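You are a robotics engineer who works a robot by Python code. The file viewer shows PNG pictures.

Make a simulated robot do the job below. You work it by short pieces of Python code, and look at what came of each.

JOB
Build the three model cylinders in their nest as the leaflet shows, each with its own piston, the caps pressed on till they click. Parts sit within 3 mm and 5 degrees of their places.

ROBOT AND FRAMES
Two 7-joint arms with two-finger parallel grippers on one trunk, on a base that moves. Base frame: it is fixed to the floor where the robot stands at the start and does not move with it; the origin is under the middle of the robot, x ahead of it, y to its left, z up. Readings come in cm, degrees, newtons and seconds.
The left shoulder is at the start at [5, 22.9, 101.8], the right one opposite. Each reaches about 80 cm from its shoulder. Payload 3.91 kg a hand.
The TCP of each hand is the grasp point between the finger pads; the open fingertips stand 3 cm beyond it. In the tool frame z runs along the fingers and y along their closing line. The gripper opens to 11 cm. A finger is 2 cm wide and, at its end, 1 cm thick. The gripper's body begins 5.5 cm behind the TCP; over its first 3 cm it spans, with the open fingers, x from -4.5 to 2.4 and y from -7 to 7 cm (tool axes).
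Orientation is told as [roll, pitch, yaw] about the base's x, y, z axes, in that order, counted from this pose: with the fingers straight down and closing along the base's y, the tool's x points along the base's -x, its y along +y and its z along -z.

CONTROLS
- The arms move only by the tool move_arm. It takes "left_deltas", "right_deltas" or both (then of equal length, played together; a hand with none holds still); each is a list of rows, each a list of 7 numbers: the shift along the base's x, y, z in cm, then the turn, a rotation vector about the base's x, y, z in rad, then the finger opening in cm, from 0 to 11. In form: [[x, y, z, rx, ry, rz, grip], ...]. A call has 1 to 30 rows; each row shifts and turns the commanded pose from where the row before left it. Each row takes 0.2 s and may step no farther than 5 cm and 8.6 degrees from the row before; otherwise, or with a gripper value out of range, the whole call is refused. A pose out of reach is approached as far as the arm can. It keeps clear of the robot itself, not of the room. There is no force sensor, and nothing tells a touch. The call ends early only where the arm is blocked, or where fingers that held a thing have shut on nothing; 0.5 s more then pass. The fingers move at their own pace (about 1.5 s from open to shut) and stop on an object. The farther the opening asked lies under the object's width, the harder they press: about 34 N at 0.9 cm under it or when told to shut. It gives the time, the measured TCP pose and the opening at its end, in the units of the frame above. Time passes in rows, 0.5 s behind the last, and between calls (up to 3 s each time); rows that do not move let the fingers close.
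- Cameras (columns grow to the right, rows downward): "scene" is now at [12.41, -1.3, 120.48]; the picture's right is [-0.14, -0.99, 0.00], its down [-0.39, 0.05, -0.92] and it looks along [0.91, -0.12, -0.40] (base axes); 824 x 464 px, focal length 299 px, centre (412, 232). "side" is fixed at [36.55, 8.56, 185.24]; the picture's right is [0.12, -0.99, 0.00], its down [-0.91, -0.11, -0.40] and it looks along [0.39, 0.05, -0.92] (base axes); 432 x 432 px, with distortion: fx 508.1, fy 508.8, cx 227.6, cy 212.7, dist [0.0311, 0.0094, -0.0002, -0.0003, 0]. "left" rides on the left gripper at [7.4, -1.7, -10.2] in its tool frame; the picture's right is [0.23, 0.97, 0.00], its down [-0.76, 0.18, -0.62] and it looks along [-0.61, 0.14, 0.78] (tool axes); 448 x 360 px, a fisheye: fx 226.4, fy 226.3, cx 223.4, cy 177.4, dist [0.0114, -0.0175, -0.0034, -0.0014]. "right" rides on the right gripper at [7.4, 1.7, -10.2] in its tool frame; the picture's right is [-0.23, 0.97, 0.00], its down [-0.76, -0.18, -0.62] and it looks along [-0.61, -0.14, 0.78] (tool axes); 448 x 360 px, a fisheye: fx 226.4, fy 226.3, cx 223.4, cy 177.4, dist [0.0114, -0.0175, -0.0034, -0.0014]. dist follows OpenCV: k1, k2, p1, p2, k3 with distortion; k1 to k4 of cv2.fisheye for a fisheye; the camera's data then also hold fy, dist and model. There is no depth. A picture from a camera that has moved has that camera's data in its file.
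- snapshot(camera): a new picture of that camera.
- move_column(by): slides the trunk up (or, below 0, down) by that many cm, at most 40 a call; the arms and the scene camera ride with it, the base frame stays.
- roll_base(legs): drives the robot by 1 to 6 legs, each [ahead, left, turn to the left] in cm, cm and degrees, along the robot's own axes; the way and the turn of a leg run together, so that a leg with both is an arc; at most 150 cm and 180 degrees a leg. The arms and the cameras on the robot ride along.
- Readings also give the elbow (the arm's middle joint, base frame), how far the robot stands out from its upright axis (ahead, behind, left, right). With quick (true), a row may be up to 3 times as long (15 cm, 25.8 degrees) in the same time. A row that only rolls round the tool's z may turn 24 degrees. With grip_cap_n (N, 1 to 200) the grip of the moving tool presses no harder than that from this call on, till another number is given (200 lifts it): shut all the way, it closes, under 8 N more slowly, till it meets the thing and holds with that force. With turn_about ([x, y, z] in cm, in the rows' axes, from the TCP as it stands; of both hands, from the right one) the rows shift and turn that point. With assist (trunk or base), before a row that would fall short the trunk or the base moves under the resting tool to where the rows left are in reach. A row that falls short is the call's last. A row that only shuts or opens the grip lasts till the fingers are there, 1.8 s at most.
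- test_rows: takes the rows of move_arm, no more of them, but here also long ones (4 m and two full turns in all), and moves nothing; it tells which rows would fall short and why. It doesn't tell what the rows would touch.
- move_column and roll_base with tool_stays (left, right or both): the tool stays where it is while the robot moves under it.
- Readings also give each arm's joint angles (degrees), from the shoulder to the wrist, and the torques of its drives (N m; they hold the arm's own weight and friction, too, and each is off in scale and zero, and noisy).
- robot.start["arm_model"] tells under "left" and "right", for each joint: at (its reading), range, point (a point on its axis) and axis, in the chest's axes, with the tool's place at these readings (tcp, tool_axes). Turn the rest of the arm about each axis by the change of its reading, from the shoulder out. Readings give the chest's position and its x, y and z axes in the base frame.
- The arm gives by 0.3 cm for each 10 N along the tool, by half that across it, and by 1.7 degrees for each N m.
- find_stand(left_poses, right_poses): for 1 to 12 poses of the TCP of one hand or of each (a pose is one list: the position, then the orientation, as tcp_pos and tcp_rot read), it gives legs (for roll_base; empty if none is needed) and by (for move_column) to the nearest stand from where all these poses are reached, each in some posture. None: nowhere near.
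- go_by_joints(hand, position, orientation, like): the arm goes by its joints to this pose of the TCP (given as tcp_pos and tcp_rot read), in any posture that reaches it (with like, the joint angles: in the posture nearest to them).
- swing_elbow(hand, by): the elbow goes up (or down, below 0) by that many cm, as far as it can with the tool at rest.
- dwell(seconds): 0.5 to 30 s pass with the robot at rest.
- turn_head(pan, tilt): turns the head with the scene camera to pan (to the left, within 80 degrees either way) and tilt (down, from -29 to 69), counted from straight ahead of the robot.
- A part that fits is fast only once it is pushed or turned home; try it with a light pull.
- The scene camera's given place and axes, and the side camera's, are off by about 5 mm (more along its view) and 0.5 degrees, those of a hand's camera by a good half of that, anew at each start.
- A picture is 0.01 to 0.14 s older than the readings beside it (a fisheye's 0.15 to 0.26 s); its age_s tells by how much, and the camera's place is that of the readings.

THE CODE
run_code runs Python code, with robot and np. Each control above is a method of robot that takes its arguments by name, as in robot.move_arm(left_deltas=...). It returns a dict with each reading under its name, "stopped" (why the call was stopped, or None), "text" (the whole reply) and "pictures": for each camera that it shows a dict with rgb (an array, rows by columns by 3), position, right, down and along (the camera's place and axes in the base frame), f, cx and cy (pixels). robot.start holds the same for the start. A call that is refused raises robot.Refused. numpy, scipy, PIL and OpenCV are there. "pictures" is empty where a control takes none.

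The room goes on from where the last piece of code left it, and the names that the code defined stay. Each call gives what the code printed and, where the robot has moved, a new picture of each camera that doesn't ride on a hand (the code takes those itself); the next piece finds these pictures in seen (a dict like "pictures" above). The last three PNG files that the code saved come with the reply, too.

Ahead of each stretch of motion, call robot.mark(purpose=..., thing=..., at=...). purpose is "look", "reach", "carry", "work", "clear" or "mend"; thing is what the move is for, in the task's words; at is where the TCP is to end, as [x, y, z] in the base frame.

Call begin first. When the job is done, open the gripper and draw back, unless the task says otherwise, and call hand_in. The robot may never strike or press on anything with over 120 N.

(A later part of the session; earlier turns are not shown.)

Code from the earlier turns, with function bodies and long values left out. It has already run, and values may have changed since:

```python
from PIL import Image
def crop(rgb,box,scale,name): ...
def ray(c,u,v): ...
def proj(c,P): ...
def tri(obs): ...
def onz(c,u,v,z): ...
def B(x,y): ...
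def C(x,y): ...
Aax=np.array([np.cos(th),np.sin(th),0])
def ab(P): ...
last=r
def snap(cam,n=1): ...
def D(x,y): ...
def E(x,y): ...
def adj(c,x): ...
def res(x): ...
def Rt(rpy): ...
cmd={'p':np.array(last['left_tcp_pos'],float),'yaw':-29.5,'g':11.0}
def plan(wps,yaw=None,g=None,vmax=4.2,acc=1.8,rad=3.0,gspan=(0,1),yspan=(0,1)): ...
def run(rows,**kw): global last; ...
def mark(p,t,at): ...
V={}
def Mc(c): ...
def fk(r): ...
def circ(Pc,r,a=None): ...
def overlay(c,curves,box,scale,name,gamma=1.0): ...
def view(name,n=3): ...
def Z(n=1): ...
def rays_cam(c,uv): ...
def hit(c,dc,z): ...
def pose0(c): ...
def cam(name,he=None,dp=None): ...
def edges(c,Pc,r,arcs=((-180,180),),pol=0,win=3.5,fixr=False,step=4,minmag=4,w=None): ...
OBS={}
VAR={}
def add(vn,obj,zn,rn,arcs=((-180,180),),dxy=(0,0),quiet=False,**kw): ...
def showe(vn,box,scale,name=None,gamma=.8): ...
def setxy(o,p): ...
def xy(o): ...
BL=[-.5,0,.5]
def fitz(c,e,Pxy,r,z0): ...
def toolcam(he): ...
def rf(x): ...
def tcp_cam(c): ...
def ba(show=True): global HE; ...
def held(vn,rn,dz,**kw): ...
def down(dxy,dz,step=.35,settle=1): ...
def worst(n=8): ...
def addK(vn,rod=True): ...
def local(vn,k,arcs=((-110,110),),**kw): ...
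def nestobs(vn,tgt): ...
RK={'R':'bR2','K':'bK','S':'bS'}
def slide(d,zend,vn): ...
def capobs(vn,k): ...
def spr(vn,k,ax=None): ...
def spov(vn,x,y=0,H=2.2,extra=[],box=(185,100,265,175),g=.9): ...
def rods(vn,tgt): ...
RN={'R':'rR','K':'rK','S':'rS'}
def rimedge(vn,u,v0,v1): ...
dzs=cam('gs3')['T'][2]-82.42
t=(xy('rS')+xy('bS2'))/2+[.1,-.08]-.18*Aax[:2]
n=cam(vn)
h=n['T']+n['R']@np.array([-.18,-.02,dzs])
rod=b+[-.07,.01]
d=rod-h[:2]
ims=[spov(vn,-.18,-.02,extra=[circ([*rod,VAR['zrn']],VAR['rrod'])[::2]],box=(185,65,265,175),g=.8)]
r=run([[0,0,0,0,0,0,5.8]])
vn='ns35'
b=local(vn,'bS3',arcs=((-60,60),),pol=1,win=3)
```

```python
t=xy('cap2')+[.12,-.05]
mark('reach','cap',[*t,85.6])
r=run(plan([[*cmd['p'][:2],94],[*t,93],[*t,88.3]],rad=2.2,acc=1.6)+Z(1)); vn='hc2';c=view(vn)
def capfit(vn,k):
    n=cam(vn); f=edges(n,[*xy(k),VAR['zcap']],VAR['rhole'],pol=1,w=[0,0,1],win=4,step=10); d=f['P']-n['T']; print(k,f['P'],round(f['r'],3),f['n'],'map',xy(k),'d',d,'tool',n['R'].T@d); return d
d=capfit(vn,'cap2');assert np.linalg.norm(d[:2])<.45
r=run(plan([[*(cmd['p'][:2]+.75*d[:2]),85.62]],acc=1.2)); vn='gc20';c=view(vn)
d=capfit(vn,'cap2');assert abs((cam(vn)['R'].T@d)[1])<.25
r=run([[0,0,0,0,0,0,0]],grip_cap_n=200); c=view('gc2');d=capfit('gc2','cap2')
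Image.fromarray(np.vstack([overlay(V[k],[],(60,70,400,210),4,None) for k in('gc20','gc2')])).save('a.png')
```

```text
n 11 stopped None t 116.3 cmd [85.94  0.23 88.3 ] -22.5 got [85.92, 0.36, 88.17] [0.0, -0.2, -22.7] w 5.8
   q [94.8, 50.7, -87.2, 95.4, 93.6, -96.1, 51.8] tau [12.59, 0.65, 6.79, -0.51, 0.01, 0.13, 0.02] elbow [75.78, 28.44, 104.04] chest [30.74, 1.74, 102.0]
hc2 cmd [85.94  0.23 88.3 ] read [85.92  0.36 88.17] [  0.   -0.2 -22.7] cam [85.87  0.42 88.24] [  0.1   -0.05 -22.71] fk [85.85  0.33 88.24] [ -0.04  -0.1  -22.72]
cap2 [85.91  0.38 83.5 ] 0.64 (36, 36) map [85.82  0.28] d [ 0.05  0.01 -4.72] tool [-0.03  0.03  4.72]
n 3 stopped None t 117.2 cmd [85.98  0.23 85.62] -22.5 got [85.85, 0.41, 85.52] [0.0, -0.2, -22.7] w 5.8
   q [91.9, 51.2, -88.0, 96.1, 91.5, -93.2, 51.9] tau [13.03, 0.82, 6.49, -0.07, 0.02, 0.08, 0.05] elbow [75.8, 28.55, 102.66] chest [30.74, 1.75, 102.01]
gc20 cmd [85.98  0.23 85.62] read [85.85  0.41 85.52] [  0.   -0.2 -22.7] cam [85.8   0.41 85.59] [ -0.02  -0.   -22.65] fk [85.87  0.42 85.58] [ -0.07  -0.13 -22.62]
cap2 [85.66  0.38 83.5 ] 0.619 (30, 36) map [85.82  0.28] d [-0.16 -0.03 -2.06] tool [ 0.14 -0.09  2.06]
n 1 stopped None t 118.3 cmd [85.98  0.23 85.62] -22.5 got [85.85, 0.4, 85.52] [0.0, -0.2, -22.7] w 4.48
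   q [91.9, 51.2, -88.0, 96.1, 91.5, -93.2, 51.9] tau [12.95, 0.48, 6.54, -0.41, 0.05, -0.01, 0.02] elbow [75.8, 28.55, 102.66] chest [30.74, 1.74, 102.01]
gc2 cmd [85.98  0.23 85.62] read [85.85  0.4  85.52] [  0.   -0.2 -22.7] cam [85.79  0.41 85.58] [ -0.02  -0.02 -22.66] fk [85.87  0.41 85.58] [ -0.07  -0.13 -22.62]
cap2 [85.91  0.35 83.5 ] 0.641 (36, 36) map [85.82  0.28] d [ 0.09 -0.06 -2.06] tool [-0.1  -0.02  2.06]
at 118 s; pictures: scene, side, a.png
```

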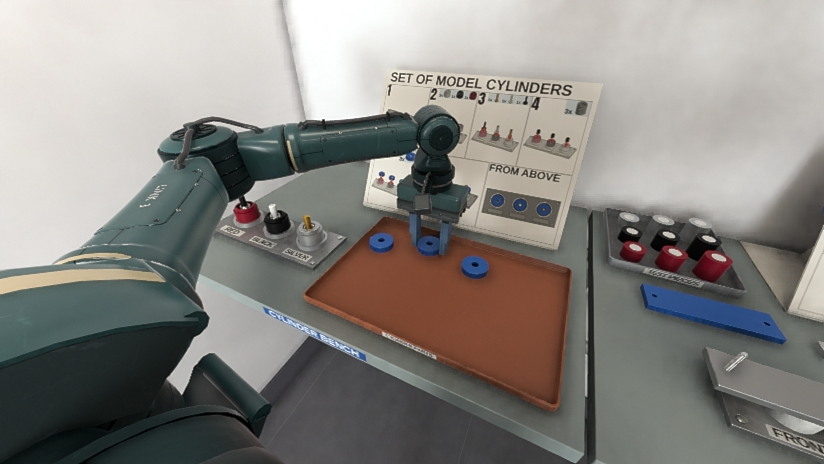

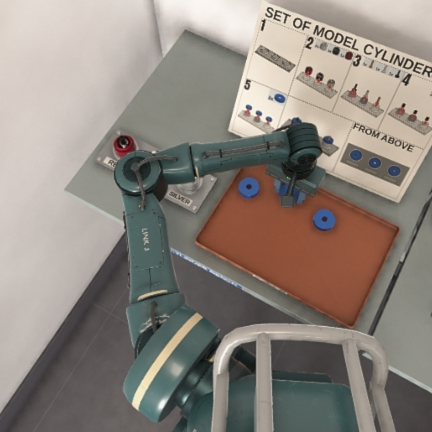

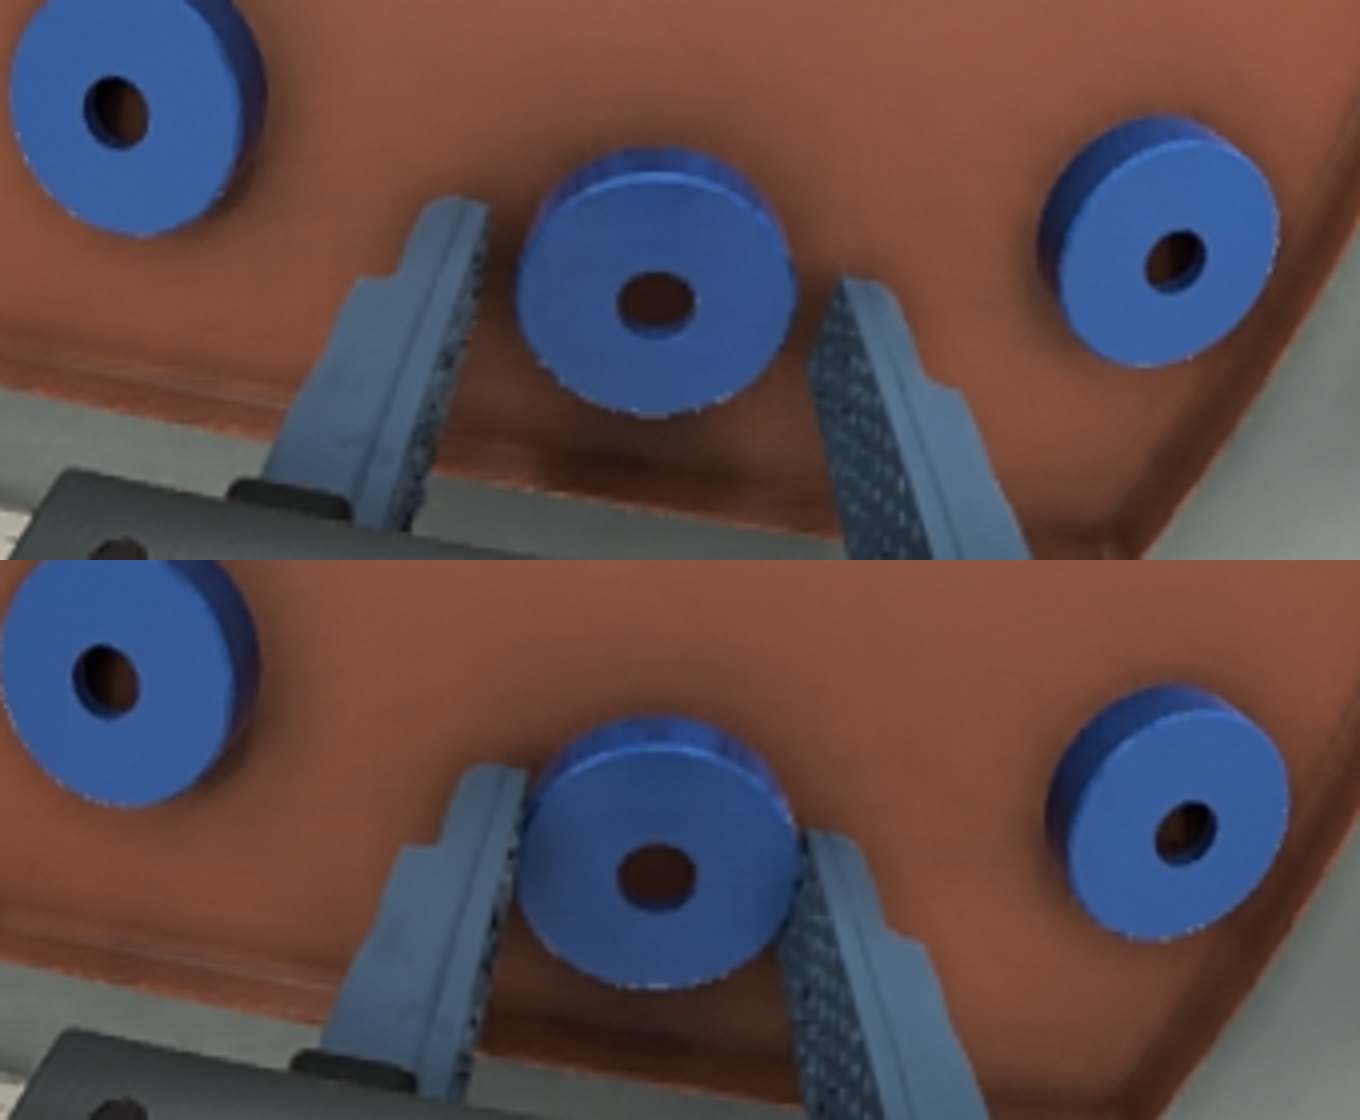

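```python
for k in [k for k in OBS if k[0] in('gpK0','gpW0','gpG0','gs10','ns32')]: del OBS[k]
for k in('cap1','cap3'): capobs('gc2',k); capobs('hc2',k)
capobs('hc2','cap2')
t=(xy('rR3')+xy('bR3'))/2+[.1,-.17]-.1*Aax[:2]
mark('carry','cap',[*t,88.9])
r=run(plan([[*cmd['p'][:2],95.5],[*t,95.5],[*t,92.1]],rad=2.5,acc=1.4)+Z(2)); vn='nc1'; c=view(vn)
nestobs(vn,'R');rods(vn,'R'); b=local(vn,'bR3',arcs=((-80,80),),pol=1,w=[0,.5,.5]);n=cam(vn)
print({k:round(v,3) for k,v in VAR.items() if '.' not in k})
for k in 'RKS': print(k,xy(RK[k]),xy(RN[k]))
dzc=cam('gc2')['T'][2]-VAR['zcap'];print(dzc)
held('gc2','rhole',dzc,pol=1,w=[0,0,1],step=10)
h=held(vn,'rhole',dzc,pol=1,w=[-.5,0,1],step=10);h2=held(vn,'rcap',dzc,arcs=((120,240),),pol=-1,w=BL,fixr=True);h3=held(vn,'rcap',dzc+VAR['zcap']-VAR['ztray'],arcs=((-55,55),),pol=-1,w=BL,fixr=True)
rod=xy('rR3');print(rod-h[:2],b-h[:2])
overlay(n,[circ(h,VAR['rhole'])[::2],circ([*rod,VAR['zrn']],VAR['rrod'])[::2],circ([*b,VAR['zshn']],VAR['rbar']),circ(h,VAR['rcap'])],(165,65,285,185),9,'a.png',.7);
```

```text
n 17 stopped None t 121.8 cmd [92.48 38.29 92.1 ] -22.5 got [92.31, 38.43, 92.27] [0.0, -0.2, -22.7] w 4.48
   q [95.8, 88.3, -78.5, 75.6, 85.8, -106.7, -6.4] tau [6.15, -0.65, 5.88, 0.2, 0.1, 0.02, 0.06] elbow [64.0, 44.65, 102.64] chest [30.74, 1.74, 102.04]
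nc1 cmd [92.48 38.29 92.1 ] read [92.31 38.43 92.27] [  0.   -0.2 -22.7] cam [92.31 38.48 92.24] [ -0.01  -0.06 -22.57] fk [92.29 38.54 92.25] [ -0.05  -0.09 -22.66]
chi2 780.5 HE [ 0.05  0.   -0.01 -0.15 -0.08  0.32]
local bR3 [92.48 38.46 85.68] (38, 40) map [92.48 38.46]
{'zring': 83.538, 'rri': 2.353, 'rro': 2.961, 'zcap': 83.538, 'rcap': 2.266, 'rhole': 0.624, 'zbar': 85.916, 'rboreR': 1.491, 'rboreS': 1.119, 'rboreK': 1.294, 'zsh': 85.327, 'rbar': 2.287, 'ztray': 82.357, 'rneck': 1.83, 'zph': 83.245, 'rpK': 1.434, 'rpW': 1.259, 'rpG': 1.046, 'zpt': 87.579, 'rrod': 0.577, 'zbn': 86.291, 'zshn': 85.677, 'zsp': 84.483, 'rsp': 0.921, 'zrn': 88.506}
R [92.48 38.46] [92.43 38.38]
K [89.34 30.61] [89.36 30.62]
S [86.02 22.75] [85.94 22.75]
1.9479014577498361
held [85.82  0.28 83.54] 0.636 (36, 36) tool [-0.03 -0.04  1.95]
held [92.29 38.45 90.33] 0.636 (35, 36) tool [-0.03 -0.04  1.95]
held [92.25 38.43 90.33] 2.266 (30, 30) tool [-0.   -0.07  1.95]
held [92.23 38.47 89.15] 2.266 (28, 28) tool [ 0.03 -0.04  3.13]
[ 0.15 -0.07] [0.19 0.01]
at 122 s; pictures: scene, side, a.png
```

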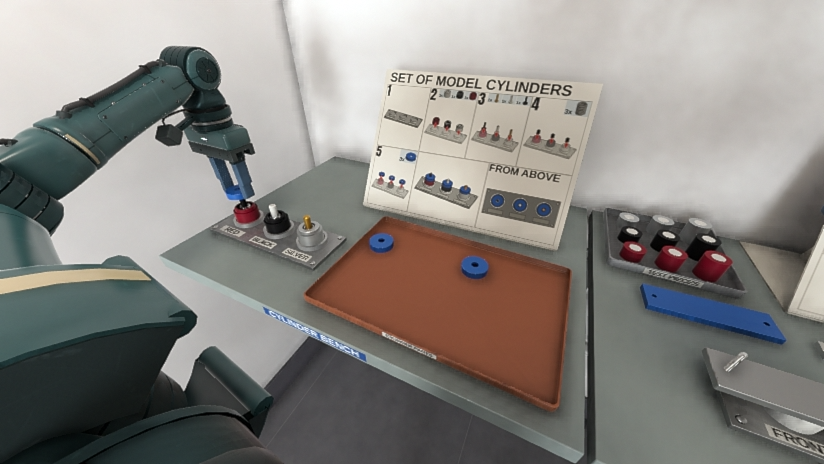

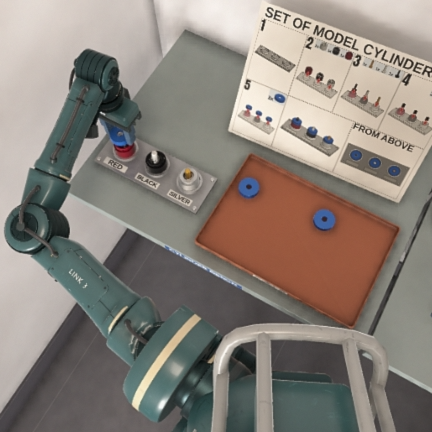

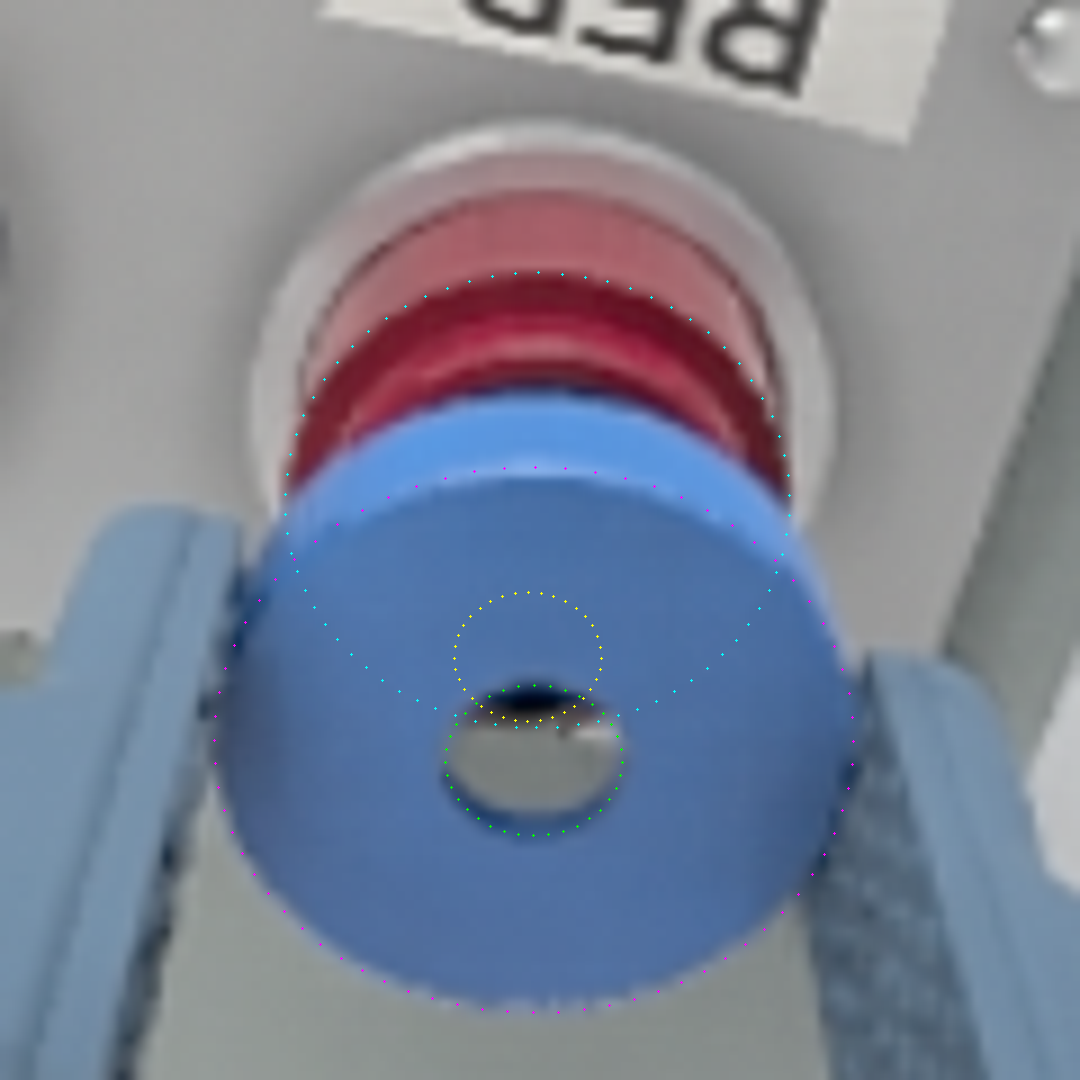

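```python
r=down((.13,-.03),-1.1,step=.4,settle=1); vn='nc12'; c=view(vn)
def capcheck(vn,k,arcs=((-65,65),),g=.7,**kw):
    nestobs(vn,k);rods(vn,k); b=local(vn,RK[k],arcs=arcs,pol=1,**kw);n=cam(vn)
    h=n['T']+n['R']@np.array([*HO,dzc]);rod=xy(RN[k])+b-xy(RK[k]);print('hole',h,'to rod',rod-h[:2],'to barrel',b-h[:2])
    overlay(n,[circ(h,VAR['rhole'])[::2],circ([*rod,VAR['zrn']],VAR['rrod'])[::2],circ([*b,VAR['zshn']],VAR['rbar']),circ(h,VAR['rcap'])],(165,65,285,185),9,'a.png',g)
    return h,rod,b
HO=[-.02,-.04]
h,rod,b=capcheck(vn,'R',w=[0,.5,.5])
```

```text
n 4 stopped None t 122.7 cmd [92.61 38.26 91.  ] -22.5 got [92.41, 38.36, 91.17] [0.0, -0.2, -22.7] w 4.48
   q [94.4, 88.5, -79.3, 75.9, 86.4, -104.6, -6.2] tau [6.25, -0.9, 6.08, 0.06, 0.11, 0.05, -0.01] elbow [63.95, 44.66, 102.78] chest [30.74, 1.75, 102.04]
nc12 cmd [92.61 38.26 91.  ] read [92.41 38.36 91.17] [  0.   -0.2 -22.7] cam [92.35 38.34 91.13] [ -0.07  -0.01 -22.55] fk [92.47 38.4  91.1 ] [ -0.04  -0.07 -22.71]
chi2 794.9 HE [ 0.05  0.   -0.01 -0.15 -0.08  0.31]
local bR3 [92.47 38.45 85.67] (32, 33) map [92.47 38.45]
hole [92.45 38.3  89.27] to rod [-0.02  0.08] to barrel [0.02 0.15]
at 123 s; pictures: scene, side, a.png
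```

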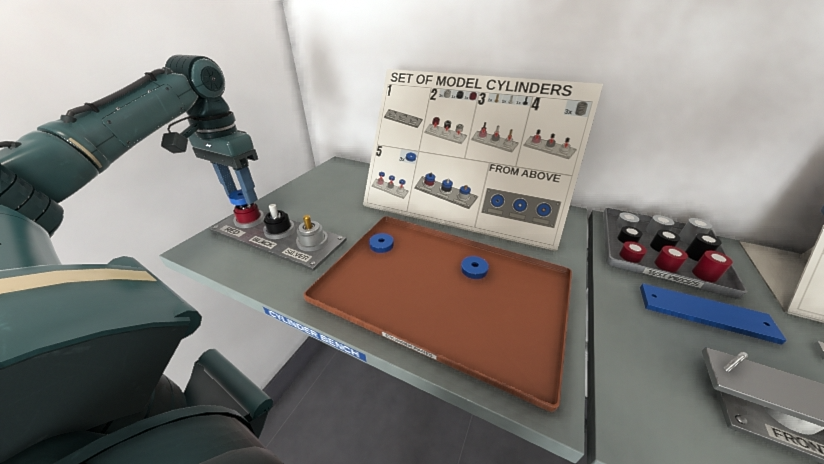

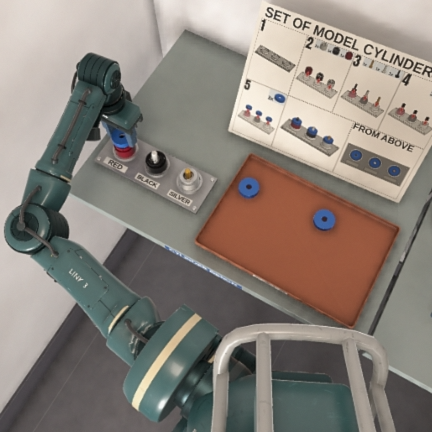

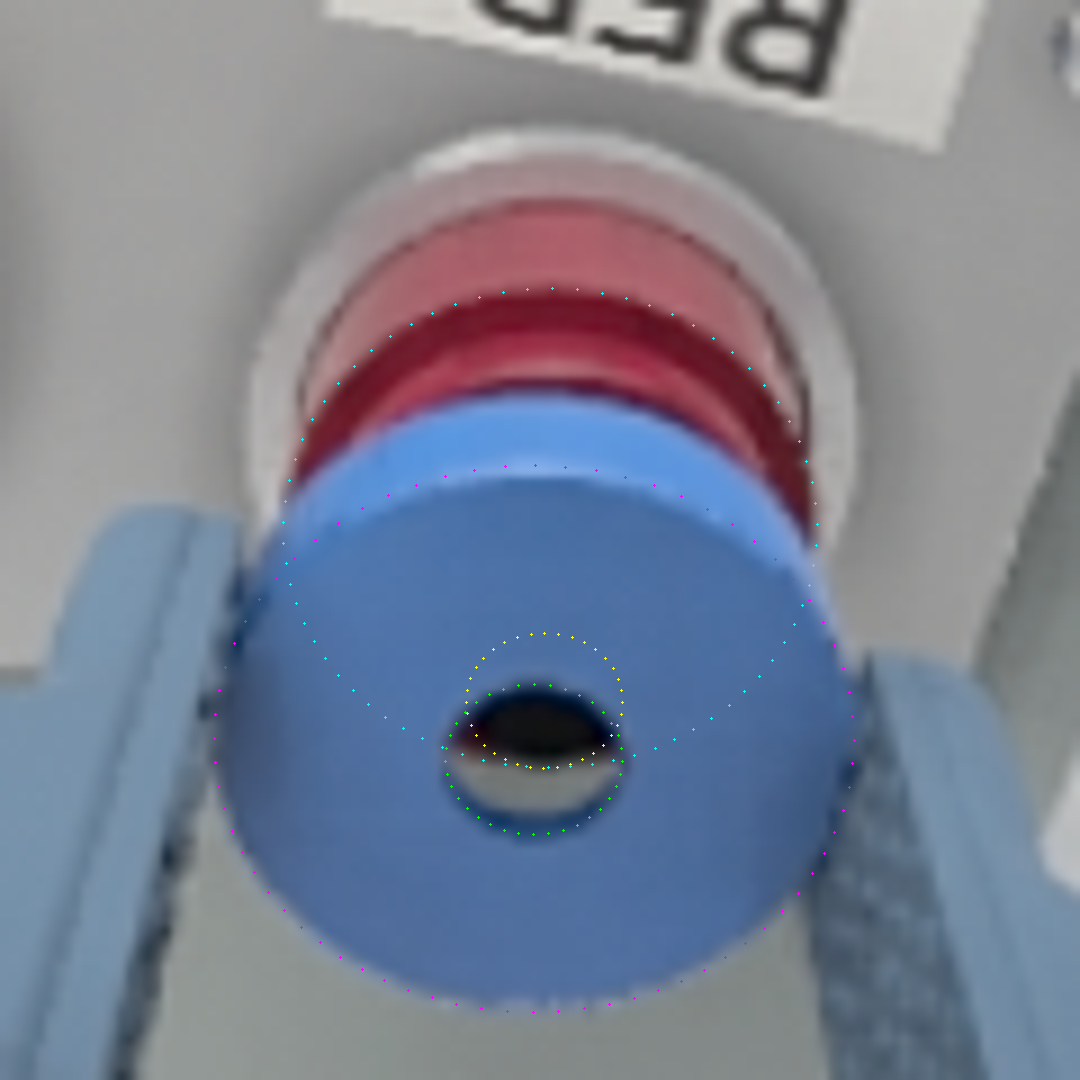

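```python
r=run([[-.01,.10,-.12,0,0,0,0],[0,0,-.2,0,0,0,0],[0,0,-.28,0,0,0,0],[0,0,-.4,0,0,0,0],[0,0,-.4,0,0,0,0]]+Z(1)); vn='nc13'; c=view(vn)
setxy('bR4',xy('bR3'));RK['R']='bR4'
h,rod,b=capcheck(vn,'R',w=[0,.5,.5]);held(vn,'rcap',dzc+VAR['zcap']-VAR['ztray'],arcs=((-55,55),),pol=-1,w=BL,fixr=True);
```

```text
n 6 stopped None t 124.0 cmd [92.6  38.36 89.6 ] -22.5 got [92.4, 38.57, 89.59] [-0.1, -0.2, -22.7] w 4.48
   q [92.7, 89.4, -80.4, 76.5, 87.2, -101.9, -6.2] tau [6.32, 0.01, 6.21, 0.05, 0.05, 0.06, 0.01] elbow [63.63, 44.98, 102.51] chest [30.75, 1.75, 102.04]
nc13 cmd [92.6  38.36 89.6 ] read [92.4  38.57 89.59] [ -0.1  -0.2 -22.7] cam [92.39 38.37 89.63] [ -0.04  -0.07 -22.62] fk [92.41 38.63 89.6 ] [ -0.08  -0.07 -22.58]
chi2 819.2 HE [ 0.05  0.   -0.01 -0.15 -0.09  0.3 ]
local bR4 [92.46 38.46 85.65] (29, 33) map [92.45 38.45]
hole [92.33 38.42 87.76] to rod [ 0.12 -0.02] to barrel [0.13 0.04]
held [92.29 38.43 86.58] 2.266 (28, 28) tool [ 0.03 -0.04  3.13]
at 124 s; pictures: scene, side, a.png
```

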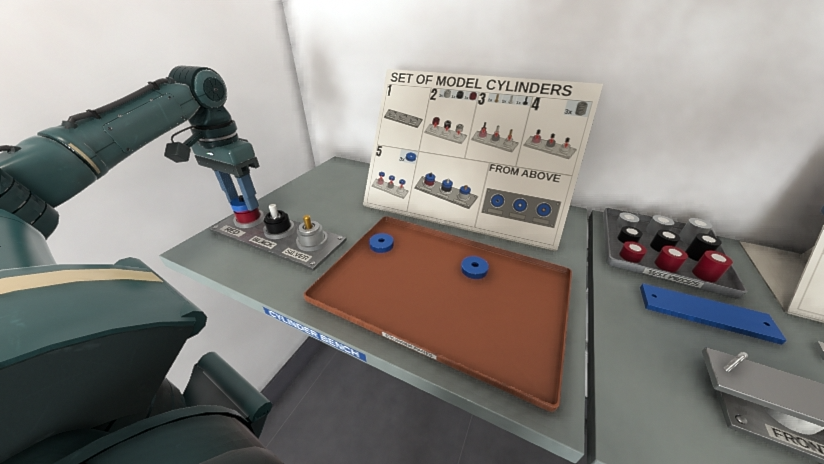

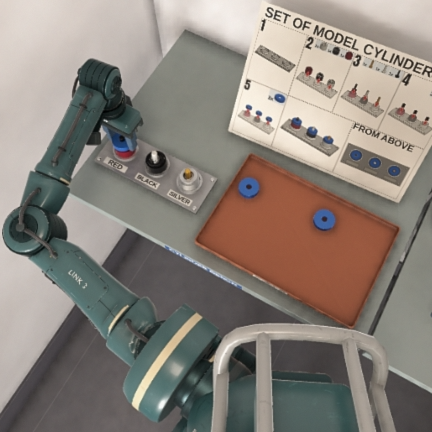

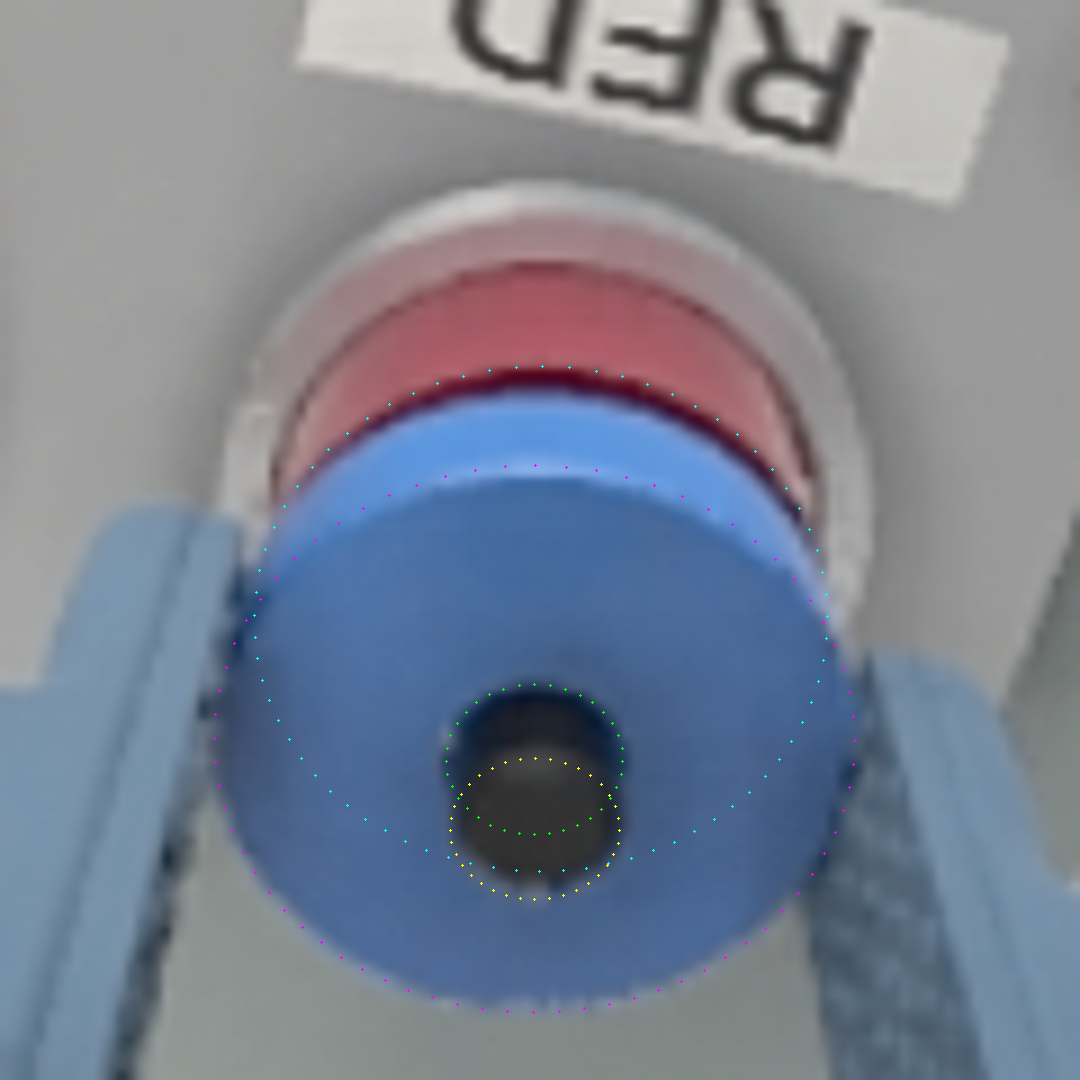

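```python
def force(r,ref):
    # vertical push estimated from the change of the joint torques
    q=np.array(r['left_joint angles']);J=np.zeros((3,7));p0=fk(r)[0]
    for i in range(7):
        r2=dict(r);q2=q.copy();q2[i]+=.01;r2['left_joint angles']=q2;J[:,i]=(fk(r2)[0]-p0)/np.radians(.01)/100
    W=1/np.array([.5,.6,.3,.3,.1,.1,.1]);dt=np.array(r['left_joint torques'])-ref['left_joint torques']
    return np.linalg.lstsq(J.T*W[:,None],dt*W,rcond=None)[0]
ref=last
r=run([[.11,.04,-.1,0,0,0,0],[0,0,-.2,0,0,0,0],[0,0,-.25,0,0,0,0],[0,0,-.25,0,0,0,0],[0,0,-.2,0,0,0,0]]+Z(1)); vn='nc14'; c=view(vn)
print('F',force(r,ref))
def capstate(vn,k):
    nestobs(vn,k);rods(vn,k)
    if k=='S' and CAP1: capobs(vn,'cap1')
    ba(False);n=cam(vn);print('T',n['T'],'shoulder z',VAR['zshn'])
    held(vn,'rcap',dzc,arcs=((120,240),),pol=-1,w=BL,fixr=True);held(vn,'rcap',dzc+VAR['zcap']-VAR['ztray'],arcs=((-55,55),),pol=-1,w=BL,fixr=True)
    return overlay(n,[],(165,75,285,185),6,None,.7)
CAP1=True
ims=[capstate(vn,'R')];Image.fromarray(np.hstack(ims)).save('a.png')
crop(snap('scene',3)['rgb'],(205,170,335,260),9,'b.png')
```

```text
n 6 stopped None t 125.4 cmd [92.71 38.4  88.6 ] -22.5 got [92.36, 38.54, 88.93] [0.0, -0.3, -22.8] w 4.48
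   q [91.7, 89.6, -80.8, 76.6, 87.5, -100.4, -6.3] tau [3.31, 0.9, 3.62, -0.36, 0.04, 0.09, -0.02] elbow [63.45, 44.92, 102.28] chest [30.62, 1.6, 101.97]
nc14 cmd [92.71 38.4  88.6 ] read [92.36 38.54 88.93] [  0.   -0.3 -22.8] cam [92.47 38.53 88.94] [ -0.02  -0.23 -22.68] fk [92.39 38.52 88.86] [  0.02  -0.24 -22.63]
F [ 0.14  0.36 -8.92]
chi2 842.0 HE [ 0.05  0.   -0.01 -0.14 -0.09  0.3 ]
T [92.43 38.56 88.9 ] shoulder z 85.65736204433702
held [92.41 38.5  86.95] 2.266 (30, 30) tool [ 0.   -0.07  1.95]
held [92.42 38.52 85.77] 2.266 (28, 28) tool [ 0.   -0.05  3.13]
at 125 s; pictures: scene, side, a.png, b.png
```

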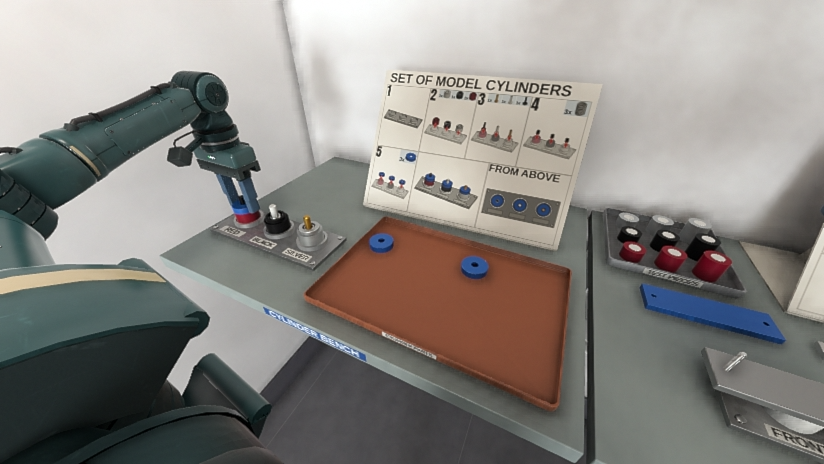

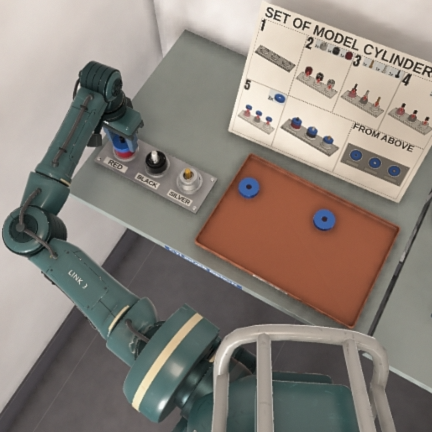

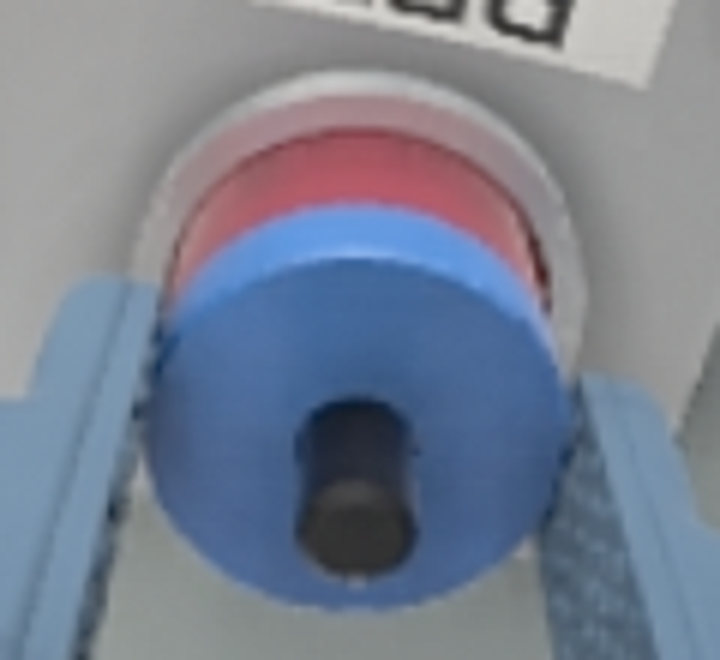

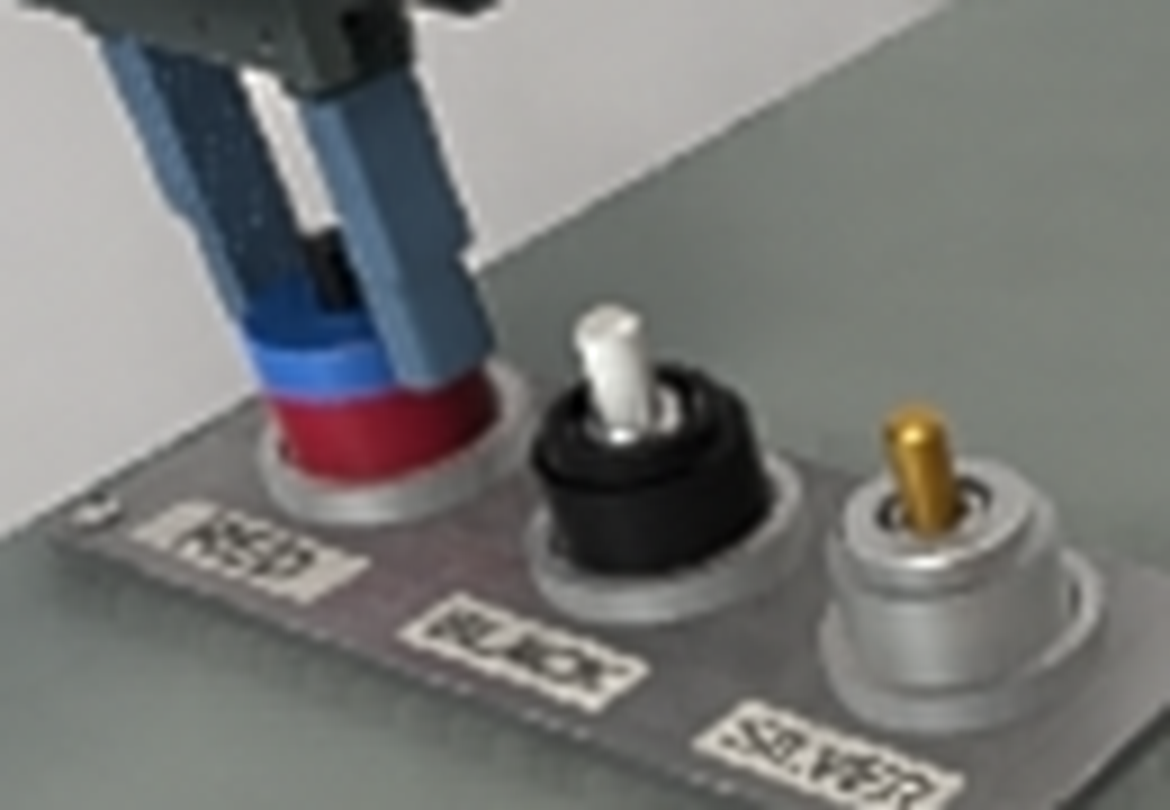

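```python
mark('work','cap on the red barrel',[*cmd['p'][:2],88.8])
r=run([[0,0,-.25,0,0,0,0],[0,0,-.25,0,0,0,0],[0,0,-.2,0,0,0,0]]+Z(1)); vn='nc15'; c=view(vn)
print('F',force(r,ref));print(r['text'][-400:])
ims.append(capstate(vn,'R'));Image.fromarray(np.hstack(ims)).save('a.png')
crop(snap('scene',3)['rgb'],(205,170,335,260),9,'b.png')
```

```text
n 4 stopped None t 126.3 cmd [92.71 38.4  87.9 ] -22.5 got [92.34, 38.52, 88.92] [0.2, -0.6, -22.6] w 4.48
   q [91.4, 89.6, -80.7, 76.8, 87.5, -99.9, -6.2] tau [-0.02, -0.29, 0.16, 0.75, 0.66, 0.15, 0.05] elbow [63.48, 45.01, 102.53] chest [30.53, 1.64, 102.01]
nc15 cmd [92.71 38.4  87.9 ] read [92.34 38.52 88.92] [  0.2  -0.6 -22.6] cam [92.42 38.41 89.  ] [  0.17  -0.49 -22.57] fk [92.42 38.46 88.91] [  0.19  -0.61 -22.72]
F [ -0.41  -3.13 -20.62]
, -0.05, 0.01, 0.04]
right_elbow: [34.61, -45.16, 117.58]
left joints allow a turn about the tool's z of: [160.0, -170.0]
trunk travel left (down, up): [-24.0, 26.3]
robot x, y, heading: [30.43, 1.75, -29.3]
stands out: [40.1, 29.5, 68.3, 45.5]
chest position: [30.53, 1.64, 102.01]
chest axes: [[0.8699, -0.4932, 0.0014], [0.4932, 0.8699, 0.002], [-0.0022, -0.001, 1.0]]
head pan, tilt: [32.9, 36.0]
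chi2 863.1 HE [ 0.05  0.   -0.01 -0.14 -0.09  0.31]
T [92.4  38.54 88.9 ] shoulder z 85.66656828426466
held [92.4  38.48 86.95] 2.266 (30, 30) tool [-0.01 -0.06  1.95]
held [92.41 38.49 85.77] 2.266 (28, 28) tool [ 0.01 -0.05  3.13]
at 126 s; pictures: scene, side, a.png, b.png
```

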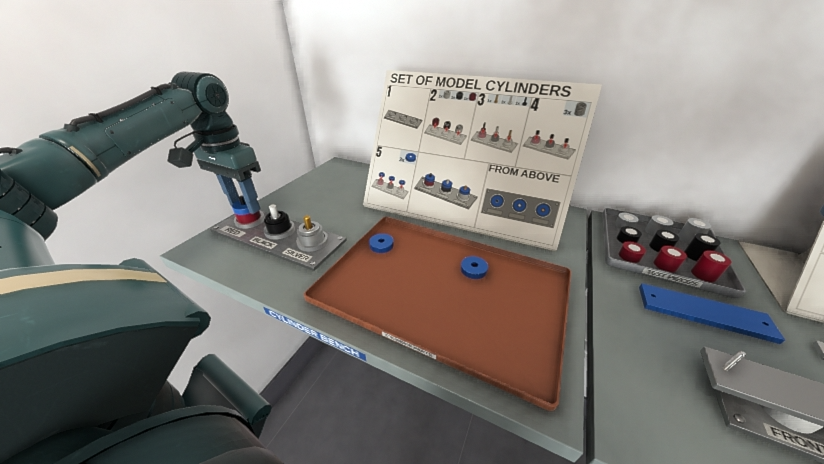

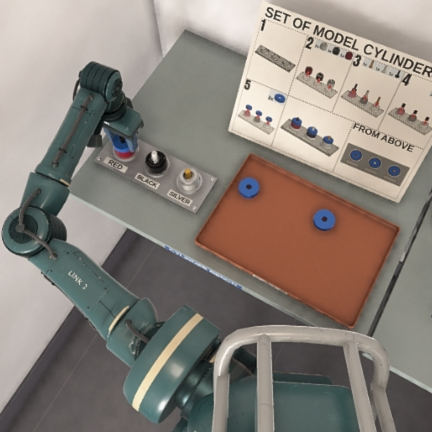

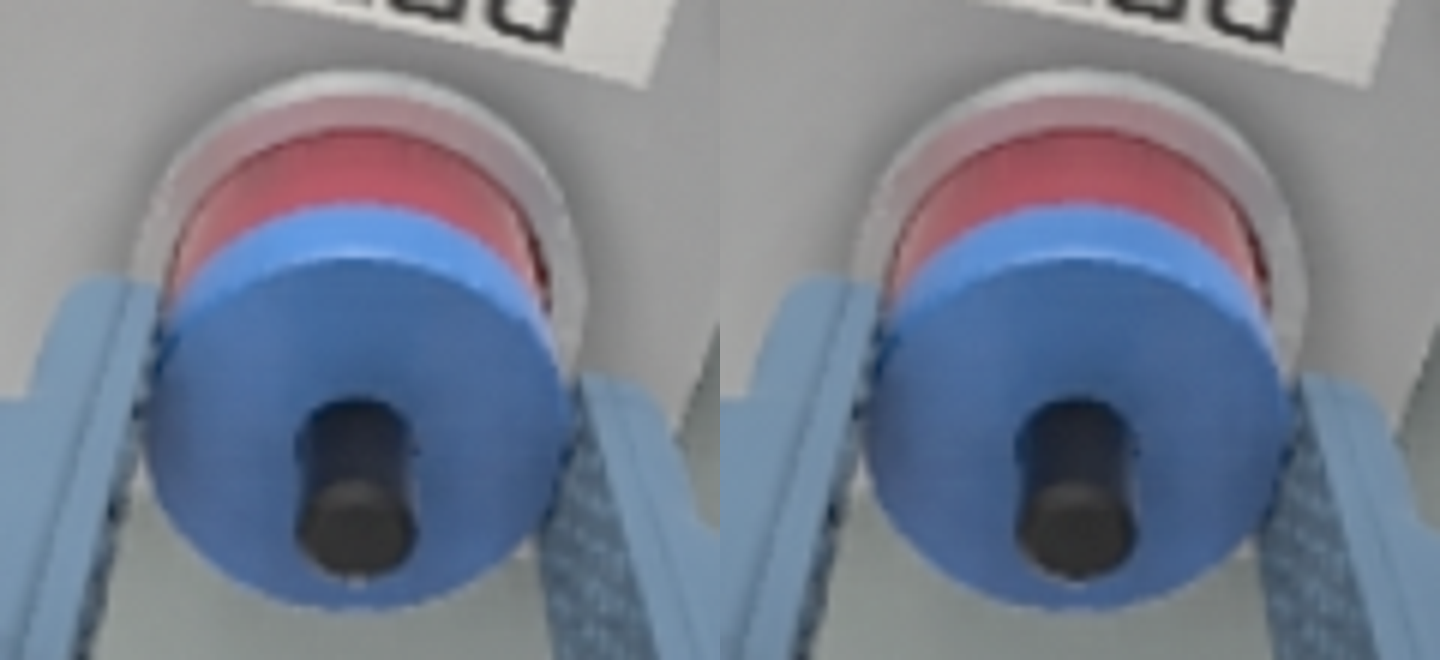

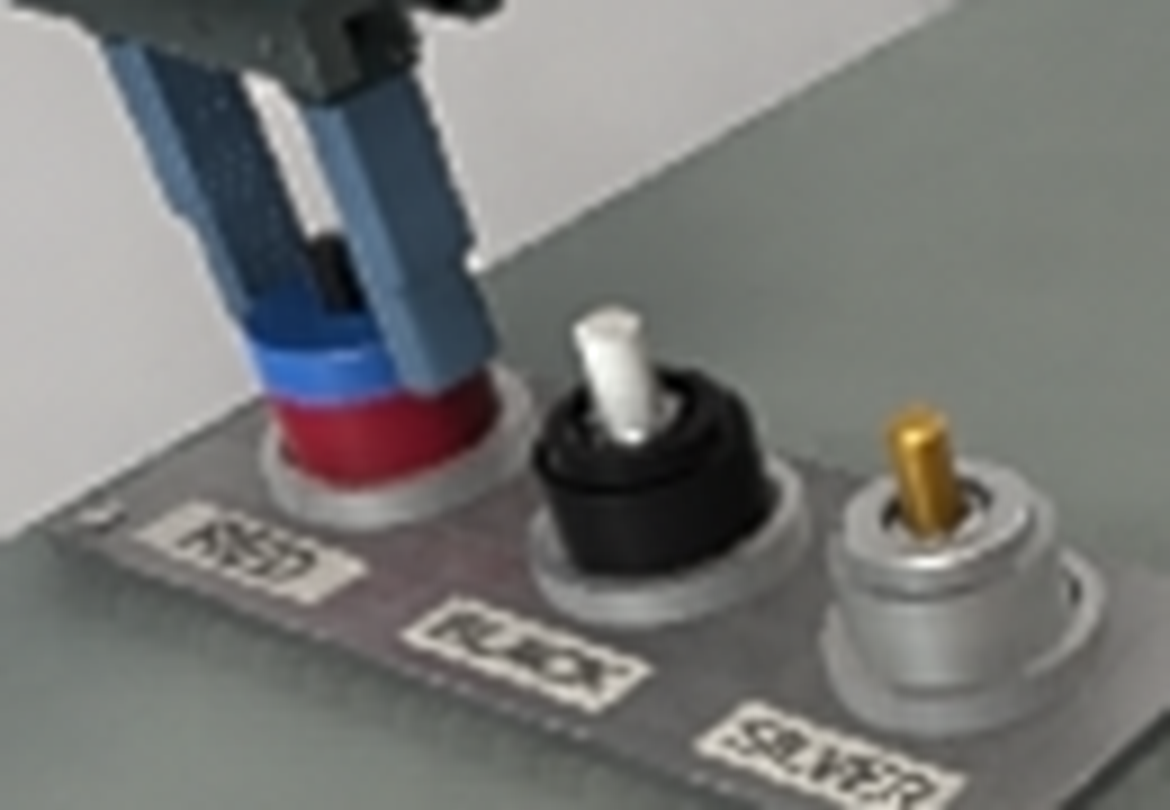

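```python
mark('work','cap on the red barrel, light pull',[*cmd['p'][:2],89.3])
r=run([[0,0,.5,0,0,0,0],[0,0,.5,0,0,0,0],[0,0,.25,0,0,0,0],[0,0,.2,0,0,0,0]]+Z(1)); vn='nc16'; c=view(vn)
print('F',force(r,ref))
ims.append(capstate(vn,'R'));Image.fromarray(np.hstack(ims[-2:])).save('a.png')
crop(snap('scene',3)['rgb'],(205,170,335,260),9,'b.png')
```

```text
n 5 stopped None t 127.5 cmd [92.71 38.4  89.35] -22.5 got [92.58, 38.59, 89.45] [0.0, 0.0, -22.7] w 4.48
   q [91.8, 89.2, -79.9, 76.2, 87.2, -101.5, -6.4] tau [7.27, -0.13, 6.45, -0.19, 0.08, 0.0, 0.0] elbow [63.68, 44.8, 102.43] chest [30.68, 1.7, 101.98]
nc16 cmd [92.71 38.4  89.35] read [92.58 38.59 89.45] [  0.    0.  -22.7] cam [92.56 38.65 89.35] [ -0.07  -0.08 -22.57] fk [92.48 38.56 89.32] [ -0.05  -0.06 -22.68]
F [-0.27  0.08  1.51]
chi2 881.0 HE [ 0.05  0.   -0.01 -0.15 -0.08  0.31]
T [92.5  38.6  89.27] shoulder z 85.67494658545277
held [92.47 38.54 87.32] 2.266 (30, 30) tool [ 0.01 -0.07  1.95]
held [92.48 38.56 86.14] 2.266 (28, 28) tool [ 0.   -0.04  3.13]
at 128 s; pictures: scene, side, a.png, b.png
```

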